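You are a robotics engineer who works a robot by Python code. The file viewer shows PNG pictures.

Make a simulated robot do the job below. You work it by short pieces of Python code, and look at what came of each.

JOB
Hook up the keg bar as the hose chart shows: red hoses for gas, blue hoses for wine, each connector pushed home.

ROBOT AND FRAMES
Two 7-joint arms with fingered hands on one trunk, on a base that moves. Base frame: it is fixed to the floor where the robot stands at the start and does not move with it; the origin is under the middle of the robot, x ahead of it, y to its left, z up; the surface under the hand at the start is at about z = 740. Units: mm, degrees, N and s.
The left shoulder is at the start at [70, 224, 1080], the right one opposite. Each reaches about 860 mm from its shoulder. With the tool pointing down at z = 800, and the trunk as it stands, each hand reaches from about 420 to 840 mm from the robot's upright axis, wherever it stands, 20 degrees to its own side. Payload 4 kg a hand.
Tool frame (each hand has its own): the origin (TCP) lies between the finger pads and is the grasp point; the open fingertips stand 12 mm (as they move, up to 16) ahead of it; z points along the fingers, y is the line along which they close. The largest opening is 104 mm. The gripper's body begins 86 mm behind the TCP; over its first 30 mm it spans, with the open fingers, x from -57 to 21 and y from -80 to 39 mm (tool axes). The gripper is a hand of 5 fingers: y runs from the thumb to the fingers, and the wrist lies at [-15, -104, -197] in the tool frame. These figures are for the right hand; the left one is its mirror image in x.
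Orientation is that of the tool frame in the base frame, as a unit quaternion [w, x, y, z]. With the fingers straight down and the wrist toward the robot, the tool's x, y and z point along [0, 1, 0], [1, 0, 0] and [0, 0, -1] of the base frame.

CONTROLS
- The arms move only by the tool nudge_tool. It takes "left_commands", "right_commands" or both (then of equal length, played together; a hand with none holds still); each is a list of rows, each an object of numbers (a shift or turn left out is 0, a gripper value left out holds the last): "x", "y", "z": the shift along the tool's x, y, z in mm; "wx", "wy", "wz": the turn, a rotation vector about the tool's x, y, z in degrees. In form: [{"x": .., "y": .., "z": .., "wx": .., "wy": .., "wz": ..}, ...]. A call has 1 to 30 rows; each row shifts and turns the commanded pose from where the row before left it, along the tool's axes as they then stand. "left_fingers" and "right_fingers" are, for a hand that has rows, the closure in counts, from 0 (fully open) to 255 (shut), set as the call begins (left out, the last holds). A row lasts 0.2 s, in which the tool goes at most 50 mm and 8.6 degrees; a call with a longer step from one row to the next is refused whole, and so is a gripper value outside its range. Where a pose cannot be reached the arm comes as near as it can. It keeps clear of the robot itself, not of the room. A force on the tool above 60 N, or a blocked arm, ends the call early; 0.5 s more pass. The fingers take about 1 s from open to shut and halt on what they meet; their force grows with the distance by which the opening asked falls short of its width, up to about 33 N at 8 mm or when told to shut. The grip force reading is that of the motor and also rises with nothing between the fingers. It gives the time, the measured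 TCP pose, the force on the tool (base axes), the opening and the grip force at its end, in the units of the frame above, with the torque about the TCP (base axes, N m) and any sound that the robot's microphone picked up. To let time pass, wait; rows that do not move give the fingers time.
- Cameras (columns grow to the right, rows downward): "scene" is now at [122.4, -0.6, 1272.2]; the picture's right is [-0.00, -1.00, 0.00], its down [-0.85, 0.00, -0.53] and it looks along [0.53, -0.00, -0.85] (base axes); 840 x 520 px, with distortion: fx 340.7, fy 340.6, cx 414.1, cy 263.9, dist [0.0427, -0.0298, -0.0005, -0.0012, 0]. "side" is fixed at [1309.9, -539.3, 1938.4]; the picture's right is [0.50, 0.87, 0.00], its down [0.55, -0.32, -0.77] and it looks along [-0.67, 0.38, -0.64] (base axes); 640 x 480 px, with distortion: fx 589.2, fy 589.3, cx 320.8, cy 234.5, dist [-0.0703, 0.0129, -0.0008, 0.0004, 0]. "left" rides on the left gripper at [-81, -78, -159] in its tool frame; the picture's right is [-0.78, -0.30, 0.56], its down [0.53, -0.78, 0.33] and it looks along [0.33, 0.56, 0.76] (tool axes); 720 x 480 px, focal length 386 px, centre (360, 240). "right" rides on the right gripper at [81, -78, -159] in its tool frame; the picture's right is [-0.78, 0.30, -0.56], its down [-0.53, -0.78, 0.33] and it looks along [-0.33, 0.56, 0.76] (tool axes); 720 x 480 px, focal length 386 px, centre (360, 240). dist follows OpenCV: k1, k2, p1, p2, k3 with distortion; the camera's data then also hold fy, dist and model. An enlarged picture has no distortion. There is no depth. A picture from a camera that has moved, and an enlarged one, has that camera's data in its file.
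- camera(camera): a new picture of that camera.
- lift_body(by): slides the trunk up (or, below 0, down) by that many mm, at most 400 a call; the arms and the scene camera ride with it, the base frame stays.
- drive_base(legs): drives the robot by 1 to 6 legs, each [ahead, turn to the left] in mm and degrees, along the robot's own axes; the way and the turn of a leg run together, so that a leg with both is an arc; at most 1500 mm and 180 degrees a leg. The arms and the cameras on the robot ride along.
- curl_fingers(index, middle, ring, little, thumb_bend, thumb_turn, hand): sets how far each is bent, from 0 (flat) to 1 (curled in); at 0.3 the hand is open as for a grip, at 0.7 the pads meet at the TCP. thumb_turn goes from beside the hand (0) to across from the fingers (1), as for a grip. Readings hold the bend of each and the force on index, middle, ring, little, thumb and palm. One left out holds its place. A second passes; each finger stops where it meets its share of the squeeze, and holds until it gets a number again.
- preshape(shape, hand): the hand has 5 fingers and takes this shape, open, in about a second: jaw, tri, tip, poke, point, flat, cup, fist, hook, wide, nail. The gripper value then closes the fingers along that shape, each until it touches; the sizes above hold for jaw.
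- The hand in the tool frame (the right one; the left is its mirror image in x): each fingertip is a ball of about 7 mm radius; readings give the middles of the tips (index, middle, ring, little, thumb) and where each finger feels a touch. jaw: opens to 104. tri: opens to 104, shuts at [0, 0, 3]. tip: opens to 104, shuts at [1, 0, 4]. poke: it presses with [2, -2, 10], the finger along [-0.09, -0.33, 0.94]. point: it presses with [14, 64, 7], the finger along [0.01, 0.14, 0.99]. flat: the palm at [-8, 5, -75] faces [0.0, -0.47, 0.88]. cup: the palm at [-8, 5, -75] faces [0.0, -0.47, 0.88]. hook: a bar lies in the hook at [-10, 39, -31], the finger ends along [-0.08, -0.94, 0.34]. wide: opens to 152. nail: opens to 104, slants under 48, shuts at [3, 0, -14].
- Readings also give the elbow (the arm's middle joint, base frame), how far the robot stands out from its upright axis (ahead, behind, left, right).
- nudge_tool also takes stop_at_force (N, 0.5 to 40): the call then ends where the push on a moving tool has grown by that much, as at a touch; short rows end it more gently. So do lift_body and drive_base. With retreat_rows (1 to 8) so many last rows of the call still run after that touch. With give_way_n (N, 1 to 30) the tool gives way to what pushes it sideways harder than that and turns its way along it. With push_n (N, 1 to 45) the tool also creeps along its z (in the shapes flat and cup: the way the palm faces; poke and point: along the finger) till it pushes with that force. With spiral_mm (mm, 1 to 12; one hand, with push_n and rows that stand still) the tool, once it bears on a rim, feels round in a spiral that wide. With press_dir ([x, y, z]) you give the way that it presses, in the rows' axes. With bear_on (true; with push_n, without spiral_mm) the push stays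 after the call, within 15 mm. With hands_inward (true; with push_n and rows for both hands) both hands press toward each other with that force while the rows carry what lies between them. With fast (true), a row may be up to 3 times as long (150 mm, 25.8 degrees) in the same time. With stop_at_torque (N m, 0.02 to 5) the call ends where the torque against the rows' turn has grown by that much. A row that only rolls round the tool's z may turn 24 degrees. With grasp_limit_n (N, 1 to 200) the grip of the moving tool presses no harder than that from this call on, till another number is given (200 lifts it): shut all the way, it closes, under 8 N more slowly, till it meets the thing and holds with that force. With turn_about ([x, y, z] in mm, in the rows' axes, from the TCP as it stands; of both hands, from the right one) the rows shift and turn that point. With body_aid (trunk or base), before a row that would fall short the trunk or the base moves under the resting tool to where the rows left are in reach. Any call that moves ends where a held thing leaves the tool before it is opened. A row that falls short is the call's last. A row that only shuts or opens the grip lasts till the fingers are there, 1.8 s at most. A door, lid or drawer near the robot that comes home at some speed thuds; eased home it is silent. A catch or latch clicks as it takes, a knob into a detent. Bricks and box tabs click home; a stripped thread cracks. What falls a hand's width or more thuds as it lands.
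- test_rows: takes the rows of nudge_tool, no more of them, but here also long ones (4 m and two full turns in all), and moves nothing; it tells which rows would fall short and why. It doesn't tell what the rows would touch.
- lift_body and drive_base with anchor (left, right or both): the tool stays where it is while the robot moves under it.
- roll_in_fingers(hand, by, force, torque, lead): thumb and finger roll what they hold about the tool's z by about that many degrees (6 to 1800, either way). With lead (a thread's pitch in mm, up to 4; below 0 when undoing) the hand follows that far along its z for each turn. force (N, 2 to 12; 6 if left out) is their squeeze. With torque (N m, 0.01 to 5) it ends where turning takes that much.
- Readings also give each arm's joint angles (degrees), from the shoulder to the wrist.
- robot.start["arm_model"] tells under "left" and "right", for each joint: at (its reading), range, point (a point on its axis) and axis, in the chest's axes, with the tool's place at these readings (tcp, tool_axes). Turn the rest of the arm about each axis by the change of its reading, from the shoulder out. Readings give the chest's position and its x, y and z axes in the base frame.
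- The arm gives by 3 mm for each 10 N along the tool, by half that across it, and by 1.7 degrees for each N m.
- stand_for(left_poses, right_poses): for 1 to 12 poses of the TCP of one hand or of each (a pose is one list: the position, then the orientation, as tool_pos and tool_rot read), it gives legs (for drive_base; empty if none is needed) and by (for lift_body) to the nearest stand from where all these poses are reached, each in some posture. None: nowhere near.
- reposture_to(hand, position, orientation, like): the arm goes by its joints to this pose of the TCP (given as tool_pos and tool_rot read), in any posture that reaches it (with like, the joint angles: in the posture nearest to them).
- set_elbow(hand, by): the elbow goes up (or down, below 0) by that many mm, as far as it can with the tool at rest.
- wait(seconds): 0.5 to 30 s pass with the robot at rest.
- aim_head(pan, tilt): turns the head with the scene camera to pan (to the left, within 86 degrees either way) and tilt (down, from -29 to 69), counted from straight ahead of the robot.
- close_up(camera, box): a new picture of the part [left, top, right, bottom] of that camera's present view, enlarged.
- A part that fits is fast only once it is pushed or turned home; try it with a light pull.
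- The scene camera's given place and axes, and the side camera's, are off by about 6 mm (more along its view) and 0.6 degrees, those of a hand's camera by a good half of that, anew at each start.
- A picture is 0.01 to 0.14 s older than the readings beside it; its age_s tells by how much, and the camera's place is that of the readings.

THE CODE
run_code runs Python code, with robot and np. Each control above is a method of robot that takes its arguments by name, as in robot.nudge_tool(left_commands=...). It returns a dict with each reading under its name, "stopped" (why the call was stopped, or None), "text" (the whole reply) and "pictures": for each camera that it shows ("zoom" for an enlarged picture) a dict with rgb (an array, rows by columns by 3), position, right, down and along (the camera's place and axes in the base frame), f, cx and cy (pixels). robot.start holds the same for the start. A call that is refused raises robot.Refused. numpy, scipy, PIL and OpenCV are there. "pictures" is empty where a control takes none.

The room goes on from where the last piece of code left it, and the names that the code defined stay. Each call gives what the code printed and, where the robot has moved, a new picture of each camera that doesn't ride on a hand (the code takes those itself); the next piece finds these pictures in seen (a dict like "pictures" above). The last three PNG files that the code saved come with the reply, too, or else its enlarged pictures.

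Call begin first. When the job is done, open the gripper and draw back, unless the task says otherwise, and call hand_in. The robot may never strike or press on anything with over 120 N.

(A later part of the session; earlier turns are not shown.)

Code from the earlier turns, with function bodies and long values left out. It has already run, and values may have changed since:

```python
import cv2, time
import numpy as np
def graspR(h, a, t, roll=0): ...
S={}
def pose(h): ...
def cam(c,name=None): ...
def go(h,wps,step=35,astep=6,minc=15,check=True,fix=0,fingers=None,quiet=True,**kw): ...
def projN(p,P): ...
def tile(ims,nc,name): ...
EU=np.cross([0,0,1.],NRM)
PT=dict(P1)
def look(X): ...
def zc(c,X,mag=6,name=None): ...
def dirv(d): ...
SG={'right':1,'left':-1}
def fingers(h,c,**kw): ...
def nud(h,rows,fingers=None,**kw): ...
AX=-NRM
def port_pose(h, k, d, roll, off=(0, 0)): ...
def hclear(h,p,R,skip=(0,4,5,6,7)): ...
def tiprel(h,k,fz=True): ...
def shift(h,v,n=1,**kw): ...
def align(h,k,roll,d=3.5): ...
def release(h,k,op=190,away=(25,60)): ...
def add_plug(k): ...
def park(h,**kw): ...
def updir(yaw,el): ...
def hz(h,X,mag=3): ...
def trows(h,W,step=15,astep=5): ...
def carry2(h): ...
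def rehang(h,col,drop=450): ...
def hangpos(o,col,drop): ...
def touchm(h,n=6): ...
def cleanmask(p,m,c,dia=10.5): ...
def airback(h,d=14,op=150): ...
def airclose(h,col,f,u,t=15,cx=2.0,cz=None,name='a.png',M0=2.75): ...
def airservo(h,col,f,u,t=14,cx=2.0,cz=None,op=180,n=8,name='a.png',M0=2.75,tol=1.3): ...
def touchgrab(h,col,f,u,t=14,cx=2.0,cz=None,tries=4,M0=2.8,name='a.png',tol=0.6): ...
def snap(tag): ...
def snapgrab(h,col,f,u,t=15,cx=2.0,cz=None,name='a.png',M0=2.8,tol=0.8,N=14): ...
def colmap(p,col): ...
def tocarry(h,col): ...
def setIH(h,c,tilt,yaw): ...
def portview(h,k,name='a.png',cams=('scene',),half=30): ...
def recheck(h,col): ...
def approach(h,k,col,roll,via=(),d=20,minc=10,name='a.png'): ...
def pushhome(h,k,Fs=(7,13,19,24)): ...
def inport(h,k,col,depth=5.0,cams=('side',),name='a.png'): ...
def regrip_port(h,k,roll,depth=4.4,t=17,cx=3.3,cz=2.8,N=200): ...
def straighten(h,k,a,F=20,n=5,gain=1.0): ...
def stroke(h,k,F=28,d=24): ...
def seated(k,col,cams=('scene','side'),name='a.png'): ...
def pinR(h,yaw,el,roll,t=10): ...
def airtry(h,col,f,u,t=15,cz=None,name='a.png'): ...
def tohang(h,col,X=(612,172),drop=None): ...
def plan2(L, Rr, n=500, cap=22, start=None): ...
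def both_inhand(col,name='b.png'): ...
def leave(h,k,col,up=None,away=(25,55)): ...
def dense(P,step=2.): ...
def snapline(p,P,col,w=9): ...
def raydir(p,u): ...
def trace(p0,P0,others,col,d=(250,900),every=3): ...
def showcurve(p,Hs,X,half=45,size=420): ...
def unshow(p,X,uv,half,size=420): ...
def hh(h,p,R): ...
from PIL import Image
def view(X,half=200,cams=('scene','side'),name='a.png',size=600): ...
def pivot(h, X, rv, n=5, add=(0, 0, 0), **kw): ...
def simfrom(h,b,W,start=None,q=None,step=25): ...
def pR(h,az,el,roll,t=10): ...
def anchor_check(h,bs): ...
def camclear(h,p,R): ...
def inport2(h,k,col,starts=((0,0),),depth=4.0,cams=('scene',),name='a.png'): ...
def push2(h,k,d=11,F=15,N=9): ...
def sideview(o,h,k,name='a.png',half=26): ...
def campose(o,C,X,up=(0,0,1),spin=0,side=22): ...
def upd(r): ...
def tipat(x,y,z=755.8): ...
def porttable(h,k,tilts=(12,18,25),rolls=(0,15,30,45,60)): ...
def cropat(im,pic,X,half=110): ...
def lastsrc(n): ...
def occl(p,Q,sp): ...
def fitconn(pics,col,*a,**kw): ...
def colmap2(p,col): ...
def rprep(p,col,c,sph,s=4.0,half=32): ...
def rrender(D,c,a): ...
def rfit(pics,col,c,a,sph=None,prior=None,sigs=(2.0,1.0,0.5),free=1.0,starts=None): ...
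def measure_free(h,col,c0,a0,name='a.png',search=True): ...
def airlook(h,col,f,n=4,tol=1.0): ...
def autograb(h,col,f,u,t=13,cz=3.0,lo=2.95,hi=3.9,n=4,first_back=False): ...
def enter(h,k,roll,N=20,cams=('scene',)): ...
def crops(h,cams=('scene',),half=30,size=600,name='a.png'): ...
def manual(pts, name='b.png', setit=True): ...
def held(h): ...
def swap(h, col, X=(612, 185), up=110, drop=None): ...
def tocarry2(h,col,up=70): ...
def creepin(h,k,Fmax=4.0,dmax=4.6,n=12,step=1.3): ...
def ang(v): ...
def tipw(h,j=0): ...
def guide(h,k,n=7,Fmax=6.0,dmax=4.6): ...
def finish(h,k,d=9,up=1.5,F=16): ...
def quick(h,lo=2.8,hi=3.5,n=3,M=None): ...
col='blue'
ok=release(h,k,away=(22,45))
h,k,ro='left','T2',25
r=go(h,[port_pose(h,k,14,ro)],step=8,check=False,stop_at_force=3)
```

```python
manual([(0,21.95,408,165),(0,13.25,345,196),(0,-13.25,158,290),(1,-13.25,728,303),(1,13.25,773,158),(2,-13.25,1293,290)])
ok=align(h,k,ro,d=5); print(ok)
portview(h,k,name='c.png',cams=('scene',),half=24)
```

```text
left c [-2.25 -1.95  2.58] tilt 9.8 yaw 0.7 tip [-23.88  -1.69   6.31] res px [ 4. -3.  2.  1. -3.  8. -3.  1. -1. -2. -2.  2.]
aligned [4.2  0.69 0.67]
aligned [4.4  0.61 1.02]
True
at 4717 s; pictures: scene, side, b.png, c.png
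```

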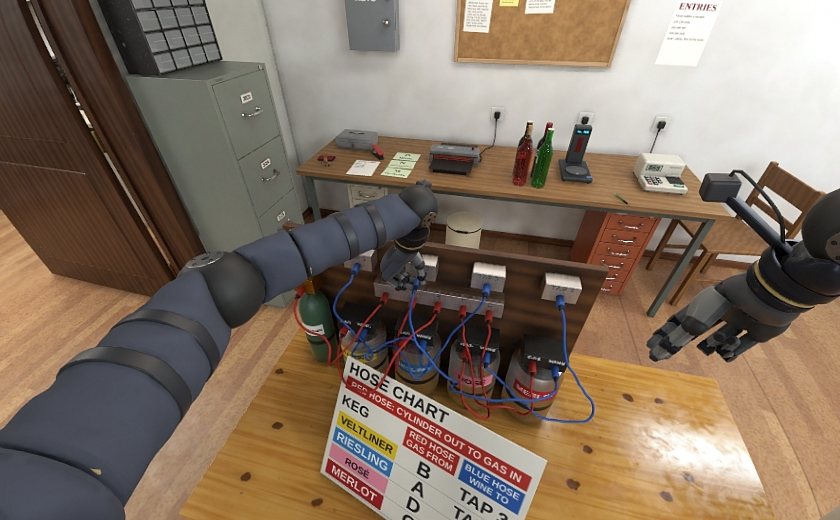

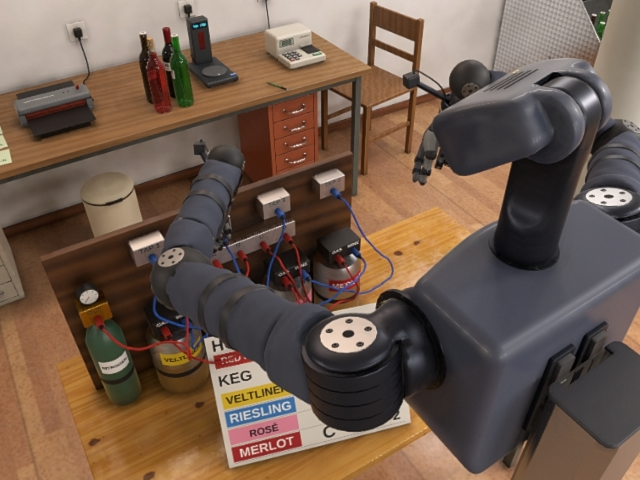

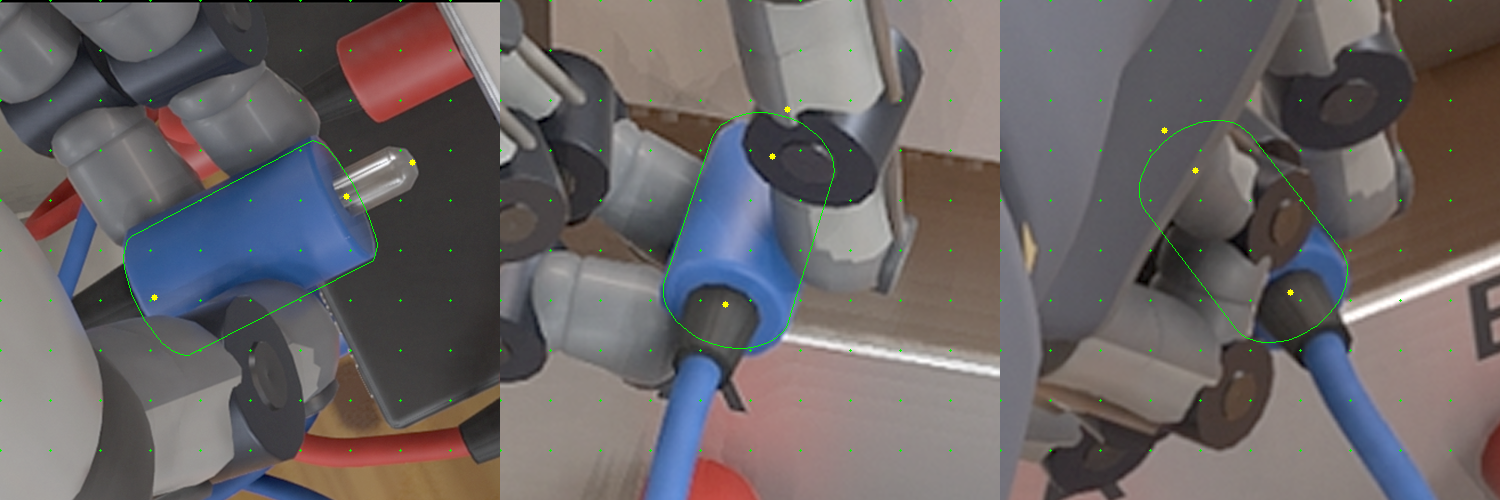

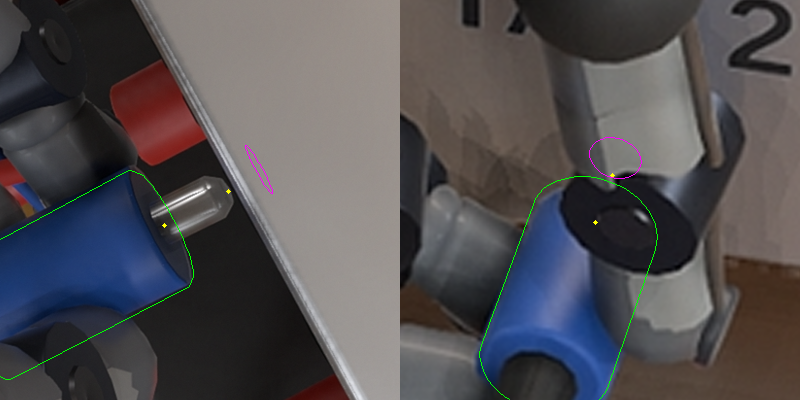

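```python
nud(h,[{}],255,grasp_limit_n=12)
e=creepin(h,k,Fmax=2.5)
e=guide(h,k)
portview(h,k,name='c.png',cams=('scene',),half=24)
```

```text
[4.3 0.6 0.9] [ 0.2  0.  -0.4] [5.4, 4.6, 9.8]
   [4.2 1.  0.8] [-0.3 -0.3 -0.4] [5.8, 4.7, 10.4]
   [ 2.3 -0.6  0.7] [ 1.   0.2 -0.1] [5.6, 4.6, 10.3]
   [ 1.9 -0.1 -0.7] [0.5 0.1 0.3] [5.8, 4.6, 10.3]
   [ 1.2  0.1 -0.2] [-1.1 -0.1 -1. ] [6.4, 4.8, 11.0]
   [-0.6 -0.6  0.9] [ 1.4 -0.3  1.2] [6.3, 4.5, 11.4]
   [-0.5 -0.   0.1] [ 0.2 -1.1  0.1] [7.0, 4.9, 11.2]
   [-1.3  0.2 -0.2] [ 1.9 -1.   0.7] [7.3, 4.7, 11.2]
   [-1.4 -0.5 -0.7] [ 2.2 -0.6  0.9] [6.5, 5.0, 11.4]
   [-1.6 -0.6 -0.6] [ 2.9 -1.3  0.7] [7.6, 4.7, 11.6]
   [-1.6 -0.6 -0.6] [ 2.9 -1.3  0.7] [7.6, 4.7, 11.6]
   [-2.7 -0.3 -0. ] [ 3.5 -1.9  0.7] [7.6, 4.9, 11.6]
   [-3.  -0.8 -0. ] [ 4.3 -0.7  0.5] [6.9, 5.1, 11.7]
   [-4.2 -2.  -0.3] [ 6.6 -0.5  0.9] [7.0, 5.0, 11.6]
at 4729 s; pictures: scene, side, c.png
```

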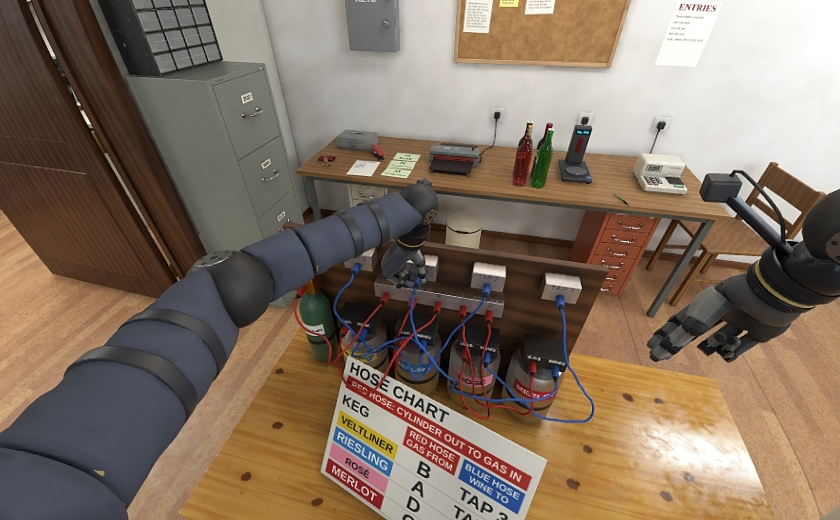

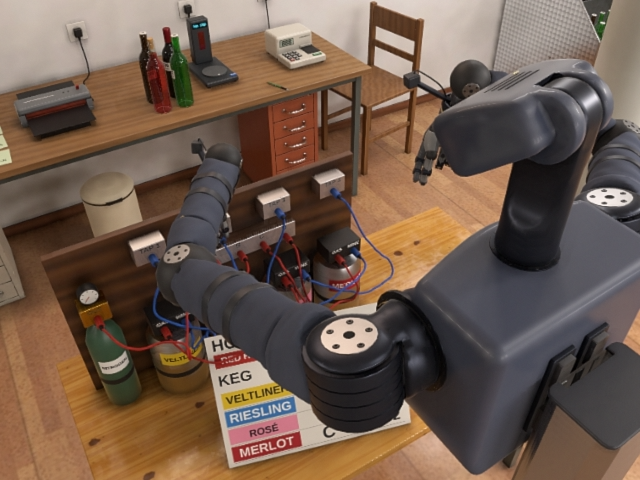

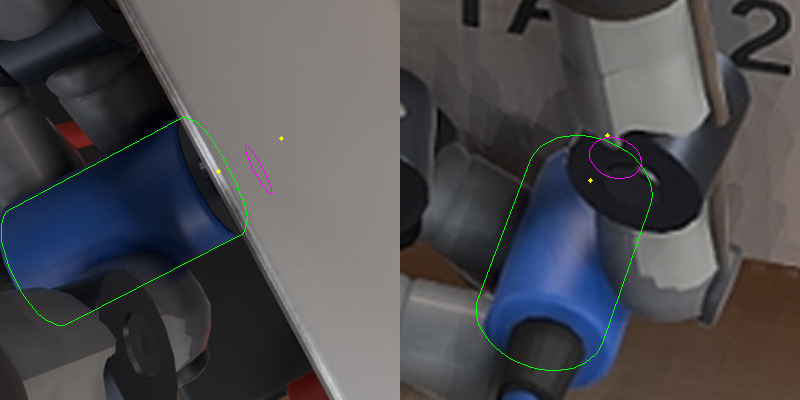

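```python
nud(h,[{}]*2,255,grasp_limit_n=20)
r=shift(h,AX*8+np.array([0,0,1.0])+EU*0.6,n=3,stop_at_force=13); print(r['stopped'],r.get('heard'),tiprel(h,k),S[h+'_force'],S[h+'_finger forces'])
portview(h,k,name='c.png',cams=('scene',),half=24)
```

```text
[heard] snap
None snap (array([-8.99, -0.26,  0.48]), array([ 0.29, -0.12])) [9.4, -0.6, -1.0] [12.1, 9.8, 0.0, 0.0, 20.2, 0.1]
at 4731 s; pictures: scene, side, c.png
```

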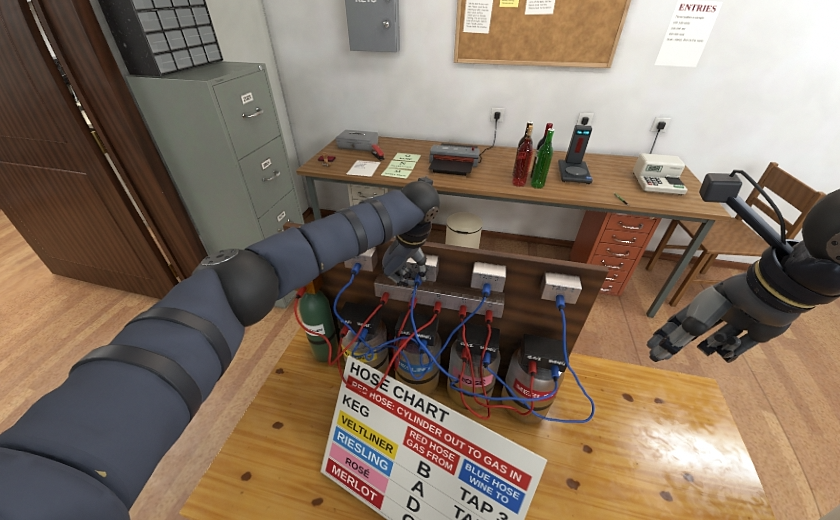

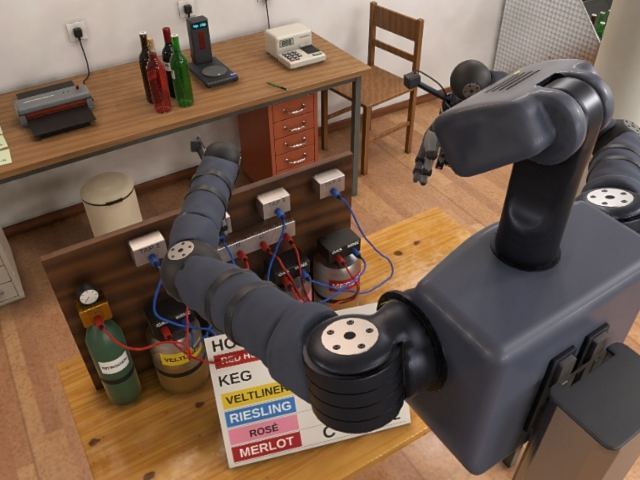

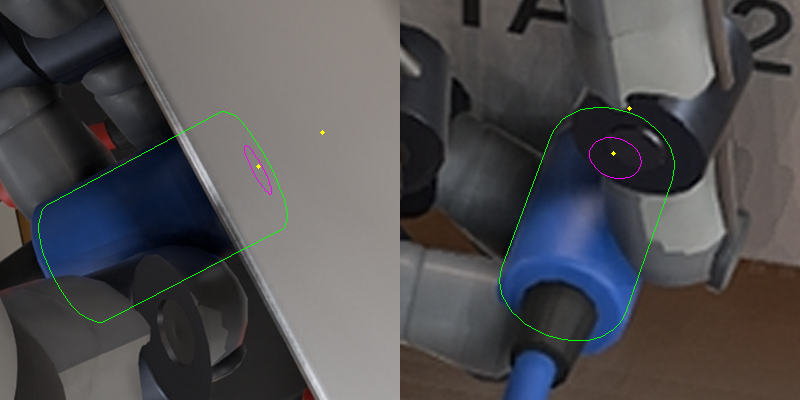

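```python
r=shift(h,AX*1.5,n=1); print(r.get('heard'),tiprel(h,k)[0],S[h+'_force'])
print(leave('left','T2',col))
look([420,-250,1000])
q=zc('scene',[420,-250,990],mag=2.2); Image.fromarray(np.asarray(q['rgb']).astype(np.uint8)).save('a.png')
q=zc('side',[420,-250,990],mag=2); Image.fromarray(np.asarray(q['rgb']).astype(np.uint8)).save('b.png')
```

```text
None [-10.09  -1.21   1.34] [13.2, 0.3, -0.3]
pull ['stops so far: 1'] [-2.3, -0.1, 0.0] [-7.69  0.37  0.83]
out ['stops so far: 1']
released True
T2 seated: out 13.6 right 0.4 up 0.0 [78, 77]
True
at 4748 s; pictures: scene, side, c.png, a.png, b.png
```

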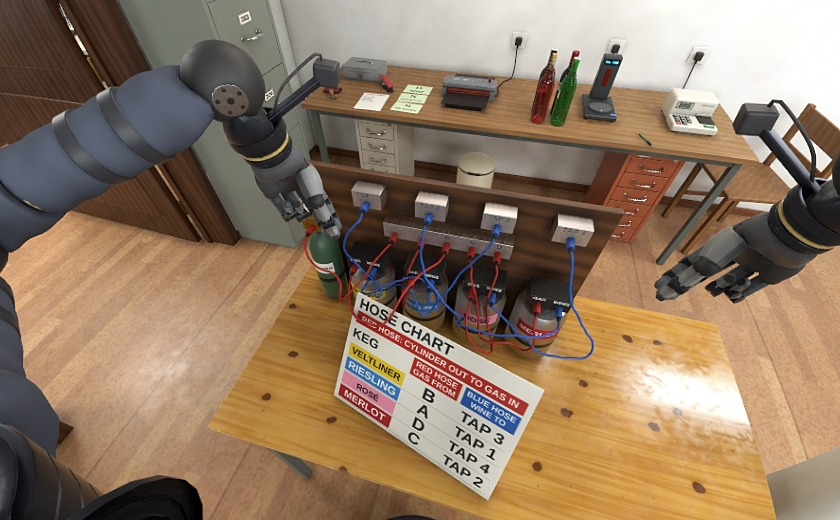

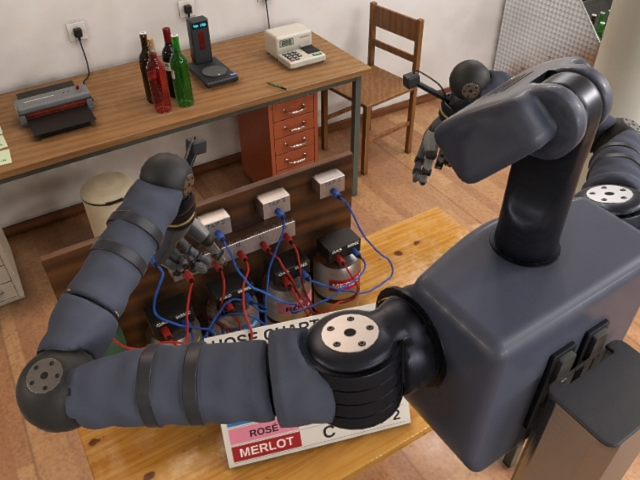

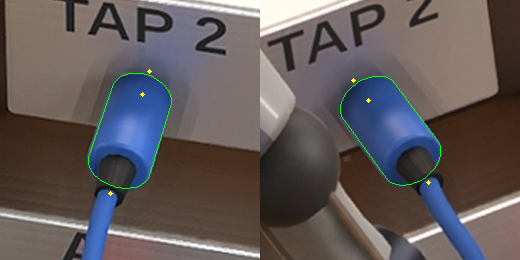

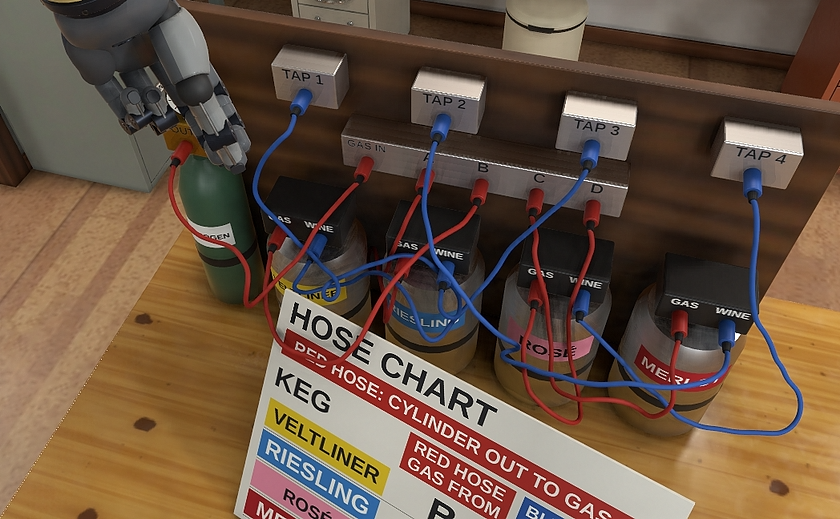

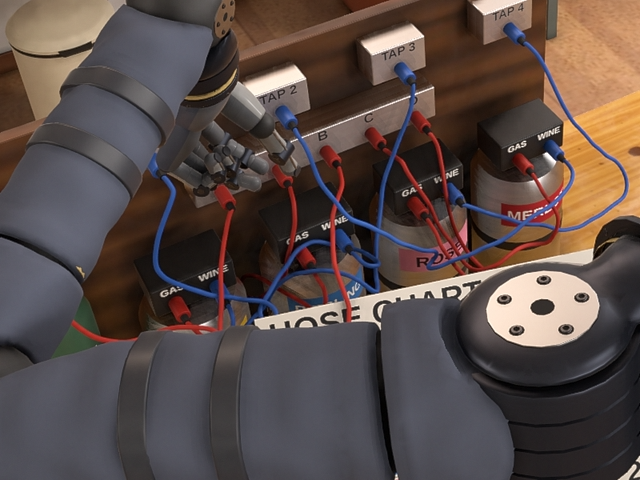

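```python
go('left',[park('left',lat=330,ahead=380,dz=-60)],minc=15)
X=np.array([470,-310,990.]); look(X)
ps=[zc('scene',X,mag=3.5),zc('side',X,mag=3.5)]
Image.fromarray(np.asarray(ps[0]['rgb']).astype(np.uint8)).save('a.png'); Image.fromarray(np.asarray(ps[1]['rgb']).astype(np.uint8)).save('b.png')
print(PT['B'],PT['VG'])
```

```text
[ 332.47 -205.63 1035.55] [ 398.47 -423.35  958.42]
at 4751 s; pictures: scene, side, a.png, b.png
```

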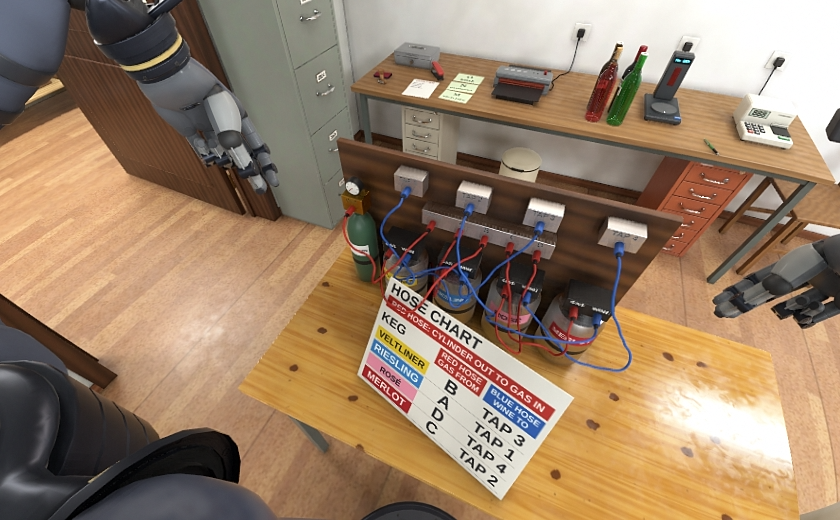

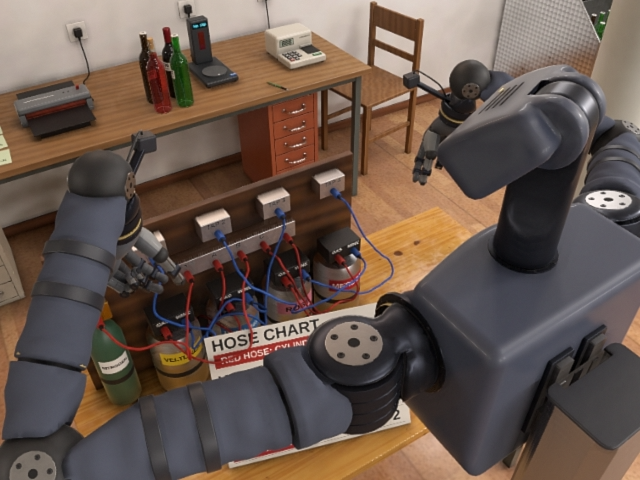

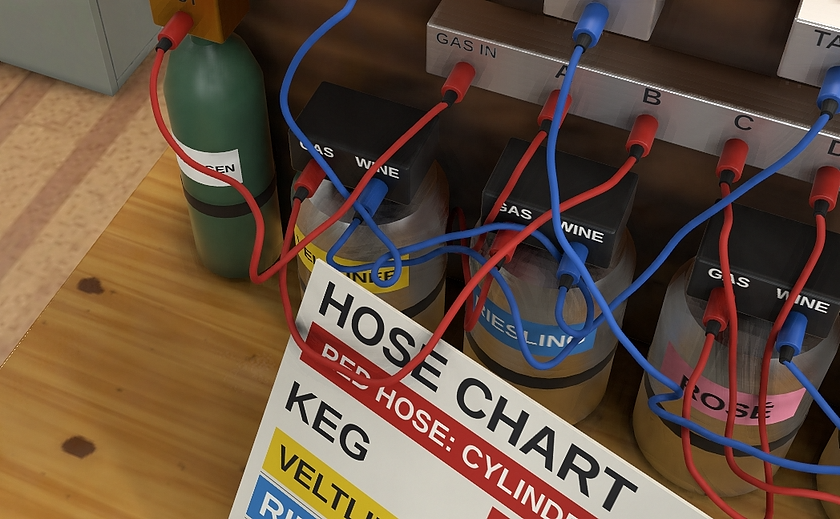

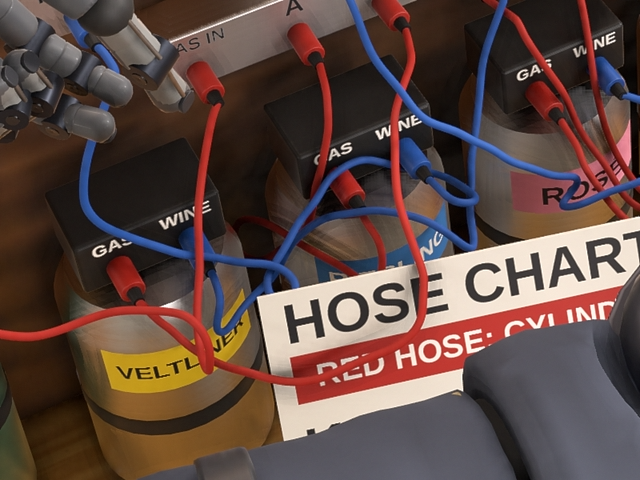

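```python
Pa=np.array([(634,160),(610,184),(560,207),(520,238),(480,278),(450,320),(425,355),(395,380),(360,380),(315,355),(292,325),(283,280),(288,235),(299,202)],float)
Pb=np.array([(405,30),(411,60),(397,105),(394,160),(400,210),(420,260),(421,315),(400,345),(350,366),(300,381),(260,377),(210,360),(170,328),(142,302)],float)
H=trace(ps[0],Pa,[(ps[1],Pb)],'red',d=(600,1100),every=3); s=np.r_[0,np.cumsum(np.linalg.norm(np.diff(H[:,:3],axis=0),axis=1))]
print(np.c_[H,s].round(0).astype(int).tolist())
Pa=np.array([(578,50),(560,105),(550,155),(555,215),(580,265),(612,322),(650,365),(678,392)],float)
Pb=np.array([(350,0),(362,40),(390,80),(440,125),(500,150),(560,175),(578,182)],float)
H2=trace(ps[0],Pa,[(ps[1],Pb)],'blue',d=(600,1100),every=4); print(H2.round(0).astype(int).tolist())
```

```text
[[370, -204, 1036, 0, 0], [383, -207, 1034, 0, 14], [395, -212, 1033, 0, 27], [404, -219, 1031, 0, 39], [417, -226, 1034, 0, 54], [420, -234, 1024, 0, 67], [432, -241, 1025, 0, 80], [444, -246, 1026, 0, 94], [454, -251, 1022, 0, 105], [463, -255, 1017, 0, 117], [476, -260, 1018, 0, 131], [485, -263, 1012, 0, 142], [498, -266, 1012, 0, 155], [510, -268, 1011, 0, 168], [335, -342, 728, 0, 508], [374, -335, 760, 0, 559], [417, -327, 802, 0, 620], [551, -279, 999, 0, 863], [559, -284, 995, 0, 874], [541, -304, 952, 0, 924], [565, -304, 984, 0, 964], [597, -297, 1043, 0, 1031], [610, -300, 1064, 0, 1056], [553, -344, 970, 0, 1174], [540, -359, 959, 0, 1197], [537, -370, 963, 0, 1209], [526, -380, 962, 0, 1224], [513, -390, 961, 0, 1240], [498, -400, 957, 0, 1259], [486, -403, 962, 0, 1272], [470, -410, 959, 0, 1290], [458, -415, 963, 0, 1304], [438, -421, 958, 1, 1324]]
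[[378, -248, 1120, 25], [388, -249, 1110, 11], [400, -248, 1102, 0], [410, -247, 1091, 0], [418, -246, 1079, 0], [426, -243, 1066, 0], [432, -237, 1054, 0], [440, -232, 1042, 0], [447, -225, 1031, 0], [448, -213, 1019, 0], [462, -203, 1017, 0], [463, -192, 1003, 0], [464, -182, 989, 0], [466, -170, 978, 0], [468, -158, 967, 0], [468, -145, 956, 0], [463, -131, 937, 0]]
at 4751 s; pictures: none, as the robot has not moved
```

```python
h='left'; fingers(h,185); Xp=np.array([489,-264,1012.]); Rp=graspR(h,dirv(166),4,SG[h]*10); pp_=Xp-Rp@np.array([0,0,2.5])
print(hclear(h,pp_,Rp),camclear(h,pp_,Rp)); pt=np.array([452,-228,1147.]); print(hclear(h,pt,Rp),camclear(h,pt,Rp)); print(hclear(h,np.array([445,-270,1030.]),Rp))
r=go(h,[(pp_+[0,0,130],Rp),(pp_+[0,0,22],Rp)],minc=8,stop_at_force=3); print(r['stopped'])
ims=[]
for q in (hz(h,Xp,2.5),zc('scene',Xp,mag=5),zc('side',Xp,mag=6)):
    im=np.asarray(q['rgb']).astype(np.uint8).copy(); u_=projN(q,Xp); cv2.circle(im,tuple(int(v) for v in u_),4,(0,255,0),1); x0=int(np.clip(u_[0]-220,0,im.shape[1]-440)); y0=int(np.clip(u_[1]-260,0,im.shape[0]-440)); ims.append(im[y0:y0+440,x0:x0+440])
tile(ims,3,'a.png')
```

```text
{'bar': (83, 24), 'chart': (22, 10), 'plugs': (87, 24)} {'bar': 83, 'plugs': 87}
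{'bar': (93, 8), 'chart': (162, 10), 'plugs': (80, 8)} {'bar': 158, 'plugs': 163}
{'bar': (59, 24), 'chart': (55, 12), 'plugs': (53, 8)}
None
at 4769 s; pictures: scene, side, a.png
```

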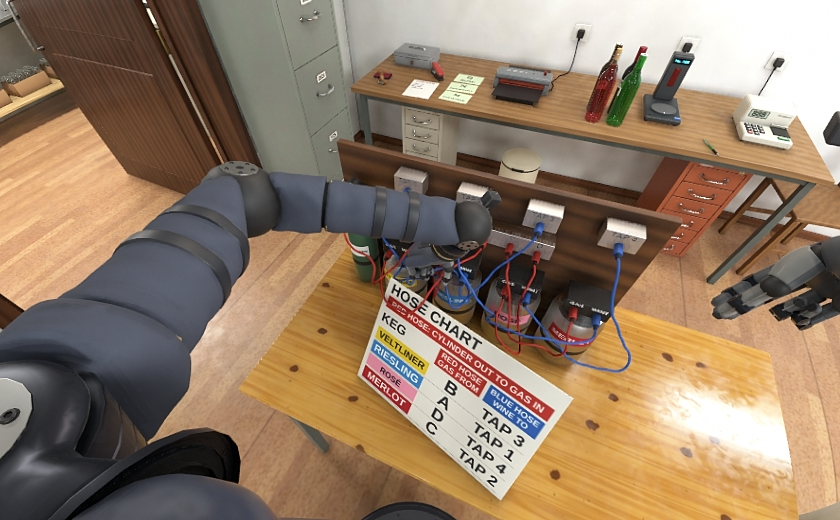

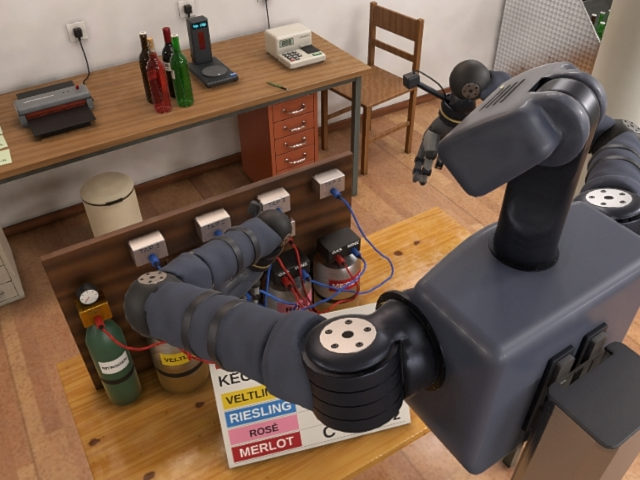

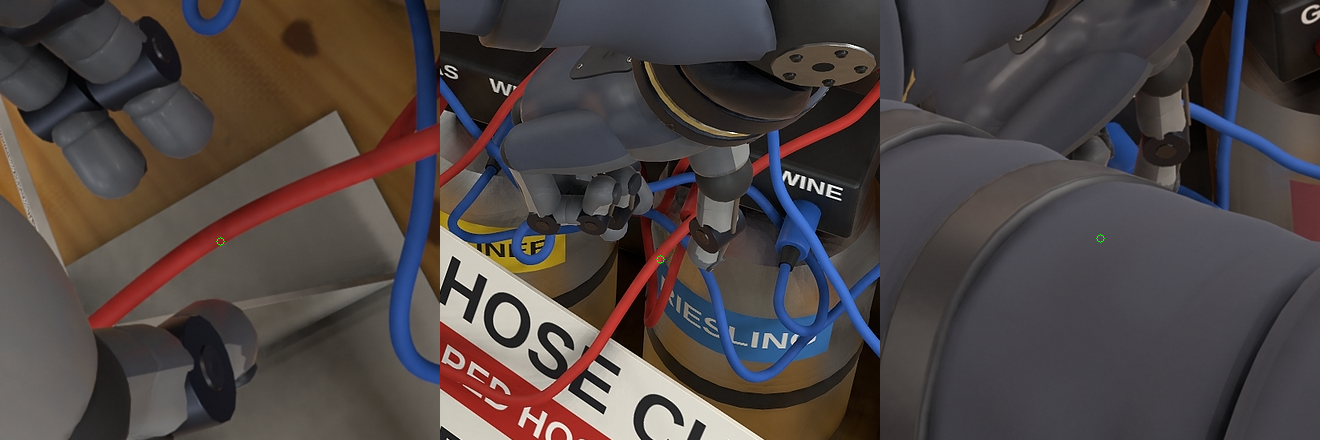

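```python
r=go(h,[(pp_+[0,-1,0.5],Rp)],check=False,step=6,stop_at_force=2.5); print(r['stopped'],S[h+'_force'])
nud(h,[{}]*6,255,grasp_limit_n=8); print(S[h+'_finger forces'],S[h+'_finger_gap'],S[h+'_touch'])
r=go(h,[(pp_+[-4,2,30],Rp)],check=False,step=6,stop_at_force=2.5); print(r['stopped'],S[h+'_force'],S[h+'_finger forces'])
Xq=pose(h)[0]; ims=[]
for q in (hz(h,Xq,2.5),zc('scene',Xq,mag=4)):
    im=np.asarray(q['rgb']).astype(np.uint8).copy(); u_=projN(q,Xq); x0=int(np.clip(u_[0]-300,0,im.shape[1]-600)); y0=int(np.clip(u_[1]-200,0,im.shape[0]-470)); ims.append(im[y0:y0+470,x0:x0+600])
tile(ims,2,'a.png')
```

```text
None [-0.2, 0.0, 0.9]
Traceback (most recent call last):
  File "code568", line 2, in <module>
    nud(h,[{}]*6,255,grasp_limit_n=8); print(S[h+'_finger forces'],S[h+'_finger_gap'],S[h+'_touch'])
                                                                                      ~^^^^^^^^^^^^
KeyError: 'left_touch'
at 4773 s; pictures: scene, side
```

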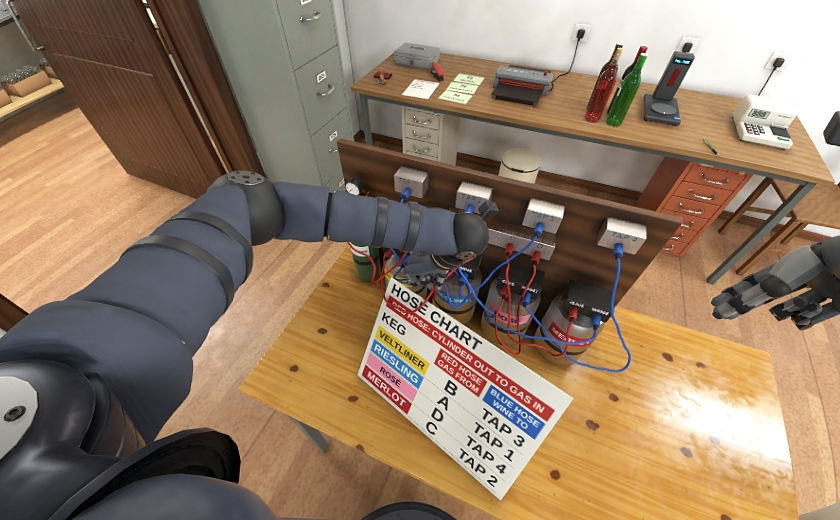

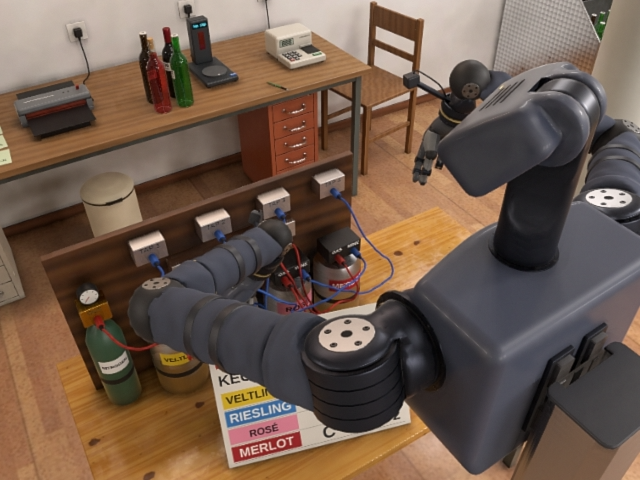

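```python
print(S[h+'_finger forces'],S[h+'_finger_gap'],S[h+'_fingertips'],pose(h)[0])
def pinchview(h,name='a.png'):
    Xq=pose(h)[0]; ims=[]
    for q in (hz(h,Xq,2.5),zc('scene',Xq,mag=5)):
        im=np.asarray(q['rgb']).astype(np.uint8).copy(); u_=projN(q,Xq); x0=int(np.clip(u_[0]-300,0,im.shape[1]-600)); y0=int(np.clip(u_[1]-200,0,im.shape[0]-470)); ims.append(im[y0:y0+470,x0:x0+600])
    tile(ims,2,name)
pinchview(h)
```

```text
[0.0, 0.1, 0.0, 0.1, 0.1, 0.0] 0.0 [[-7.9, 2.0, 3.8], [7.6, 4.6, 4.3], [25.0, -6.7, -63.2], [36.2, -6.3, -67.3], [-0.5, -8.9, 3.9]] [ 491.6 -264.7 1015.9]
at 4773 s; pictures: a.png
```

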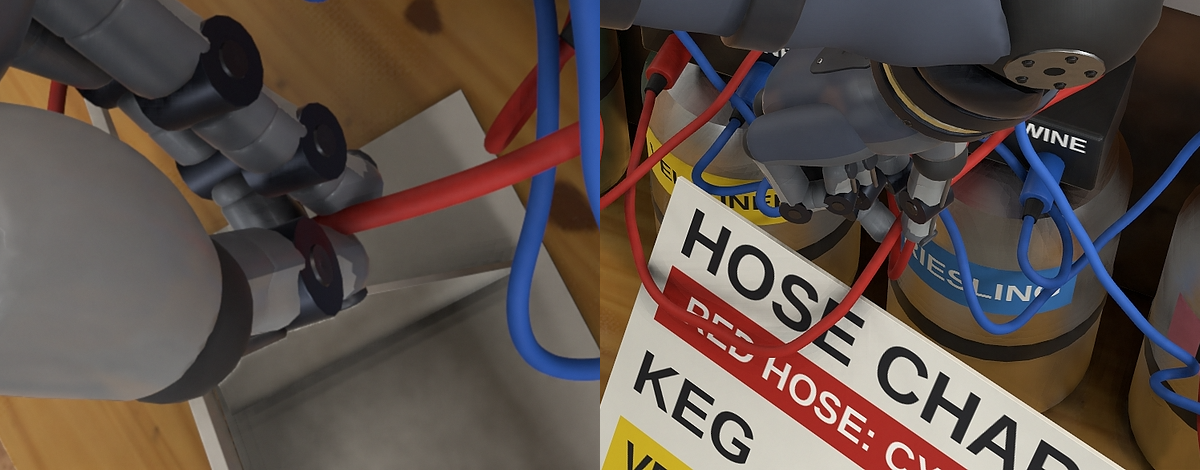

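```python
r=go(h,[(np.array([482,-268,1070.]),Rp),(np.array([462,-278,1135.]),Rp)],step=8,minc=8,stop_at_force=2); print(r['stopped'],pose(h)[0],S[h+'_force'],S[h+'_finger forces'])
X=np.array([470,-310,1040.]); q=zc('scene',X,mag=3); Image.fromarray(np.asarray(q['rgb']).astype(np.uint8)).save('a.png')
```

```text
STOPPED stopped in row 13 (left hand): the force on the tool changed by as much as was asked; the commanded pose now lies on the row's line, as far along as the tool got
stopped in row 13 (left hand): the force on the tool changed by as much as was asked; the commanded pose now lies on the row's line, as far along as the tool got [ 473.1 -271.  1099.1] [-0.4, -0.3, -0.7] [0.0, 0.1, 0.1, 0.1, 0.1, 0.1]
at 4777 s; pictures: scene, side, a.png
```

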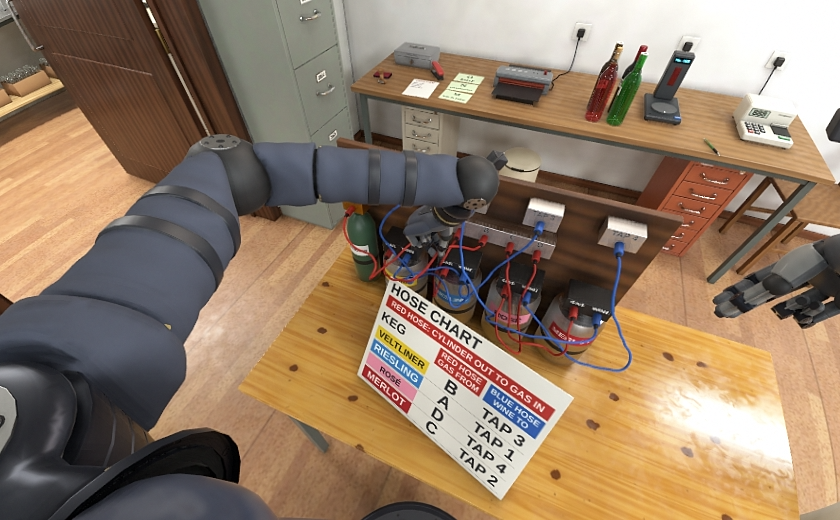

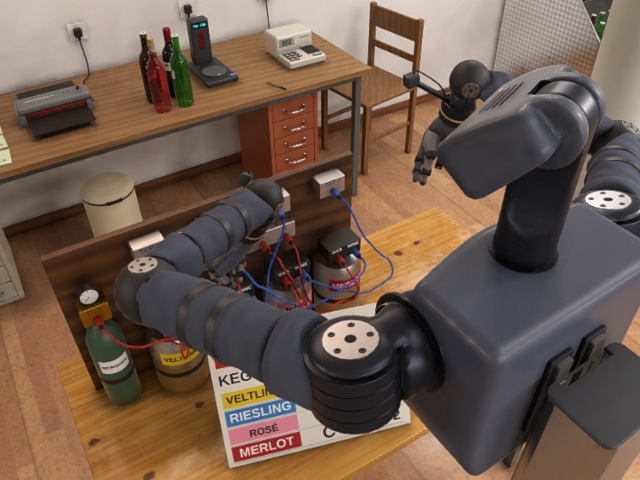

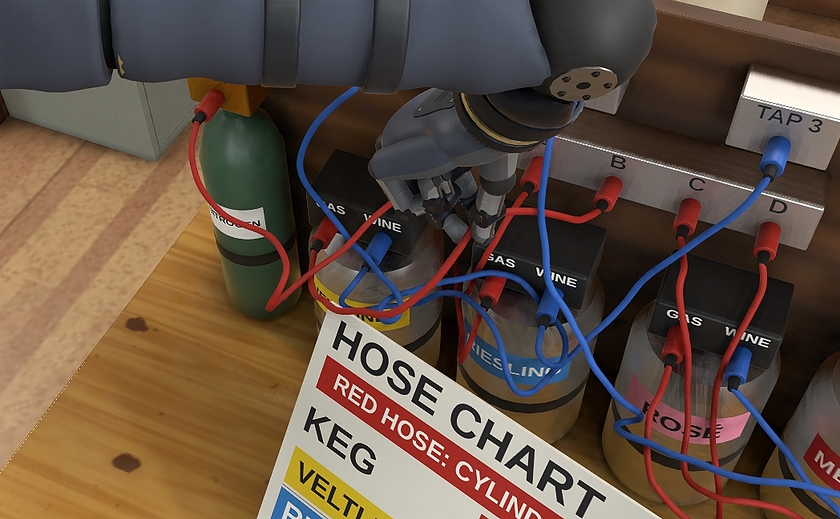

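```python
W=[(np.array([455,-278,1135.]),Rp),(np.array([428,-283,1110.]),Rp),(np.array([430,-283,1060.]),Rp)]
print([hclear(h,*w) for w in W],[camclear(h,*w) for w in W])
r=go(h,W,step=8,minc=8,stop_at_force=3); print(r['stopped'],pose(h)[0],S[h+'_force'],S[h+'_finger forces'])
X=np.array([470,-310,1020.]); q=zc('scene',X,mag=3); Image.fromarray(np.asarray(q['rgb']).astype(np.uint8)).save('a.png')
q=cam(h); Image.fromarray(np.asarray(q['rgb']).astype(np.uint8)).save('b.png')
```

```text
[{'bar': (99, 8), 'chart': (145, 10), 'plugs': (94, 1)}, {'bar': (71, 8), 'chart': (132, 10), 'plugs': (61, 1)}, {'bar': (68, 8), 'chart': (86, 12), 'plugs': (55, 8)}] [{'bar': 152, 'plugs': 150}, {'bar': 115, 'plugs': 115}, {'bar': 76, 'plugs': 78}]
STOPPED stopped in row 5 (left hand): the force on the tool changed by as much as was asked; the commanded pose now lies on the row's line, as far along as the tool got
stopped in row 5 (left hand): the force on the tool changed by as much as was asked; the commanded pose now lies on the row's line, as far along as the tool got [ 463.7 -274.6 1117.6] [-1.8, 1.6, -1.9] [0.0, 0.0, 0.0, 0.0, 0.0, 0.1]
at 4779 s; pictures: scene, side, a.png, b.png
```

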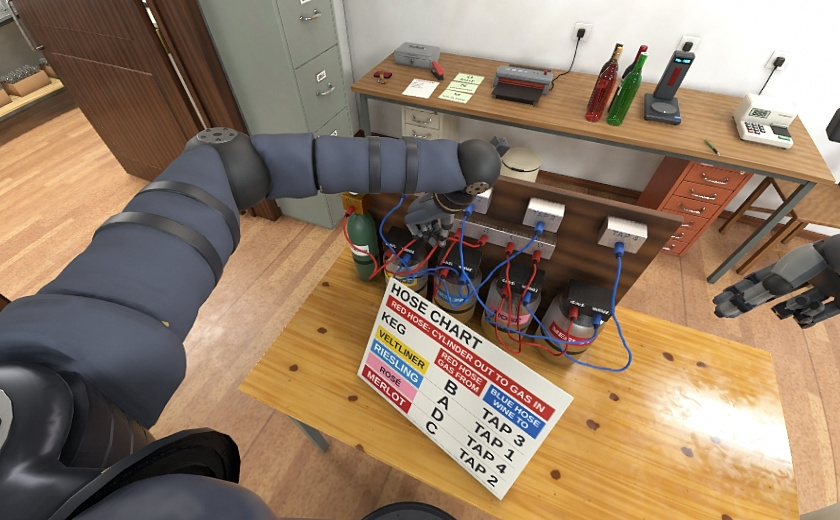

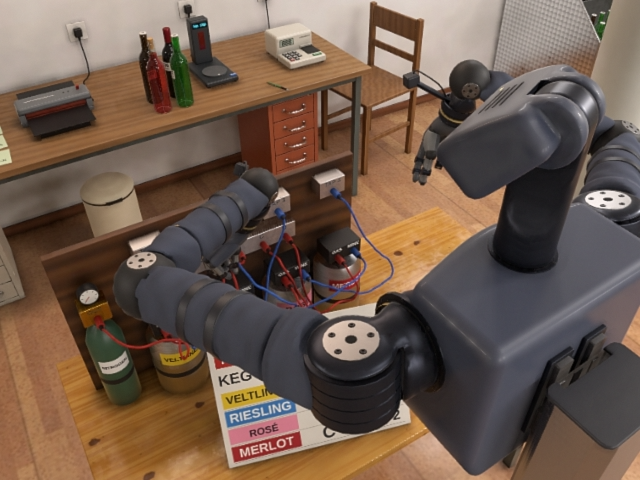

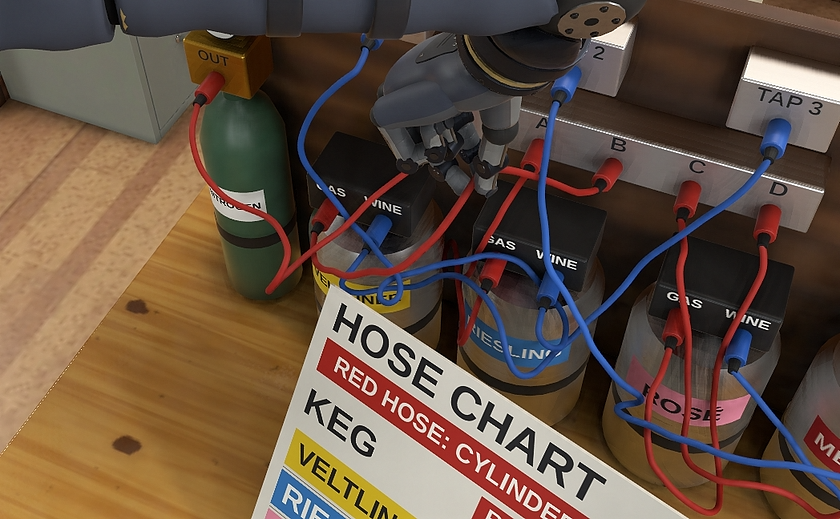

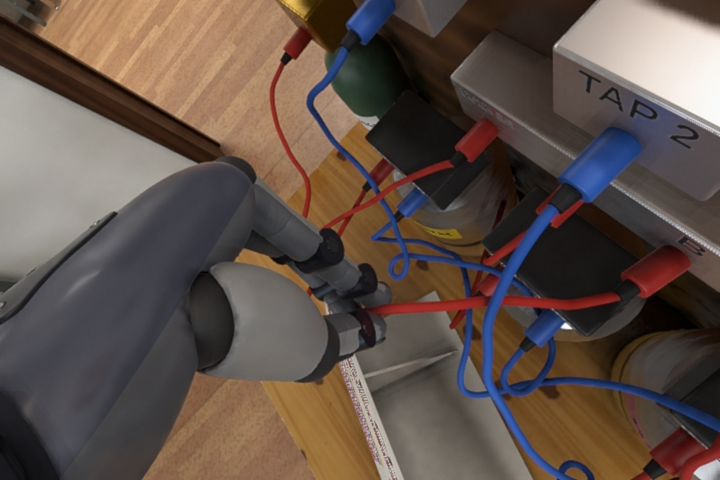

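```python
Rq1=graspR(h,updir(150,15),4,SG[h]*10); Rq=graspR(h,updir(130,25),4,SG[h]*10)
W=[(np.array([440,-265,1105.]),Rq1),(np.array([432,-272,1060.]),Rq)]
print([hclear(h,*w) for w in W],[camclear(h,*w) for w in W])
r=go(h,W,step=8,astep=4,minc=8,stop_at_force=4); print(r['stopped'],pose(h)[0],S[h+'_force'],S[h+'_finger forces'])
X=np.array([470,-310,1020.]); q=zc('scene',X,mag=3); Image.fromarray(np.asarray(q['rgb']).astype(np.uint8)).save('a.png')
q=cam(h); Image.fromarray(np.asarray(q['rgb']).astype(np.uint8)).save('b.png')
```

```text
[{'bar': (75, 8), 'chart': (114, 12), 'plugs': (65, 8)}, {'bar': (57, 8), 'chart': (78, 13), 'plugs': (49, 9)}] [{'bar': 147, 'plugs': 136}, {'bar': 134, 'plugs': 118}]
None [ 430.9 -271.8 1059.9] [-0.2, 0.5, 0.3] [0.0, 0.0, 0.0, 0.0, 0.1, 0.1]
at 4783 s; pictures: scene, side, a.png, b.png
```

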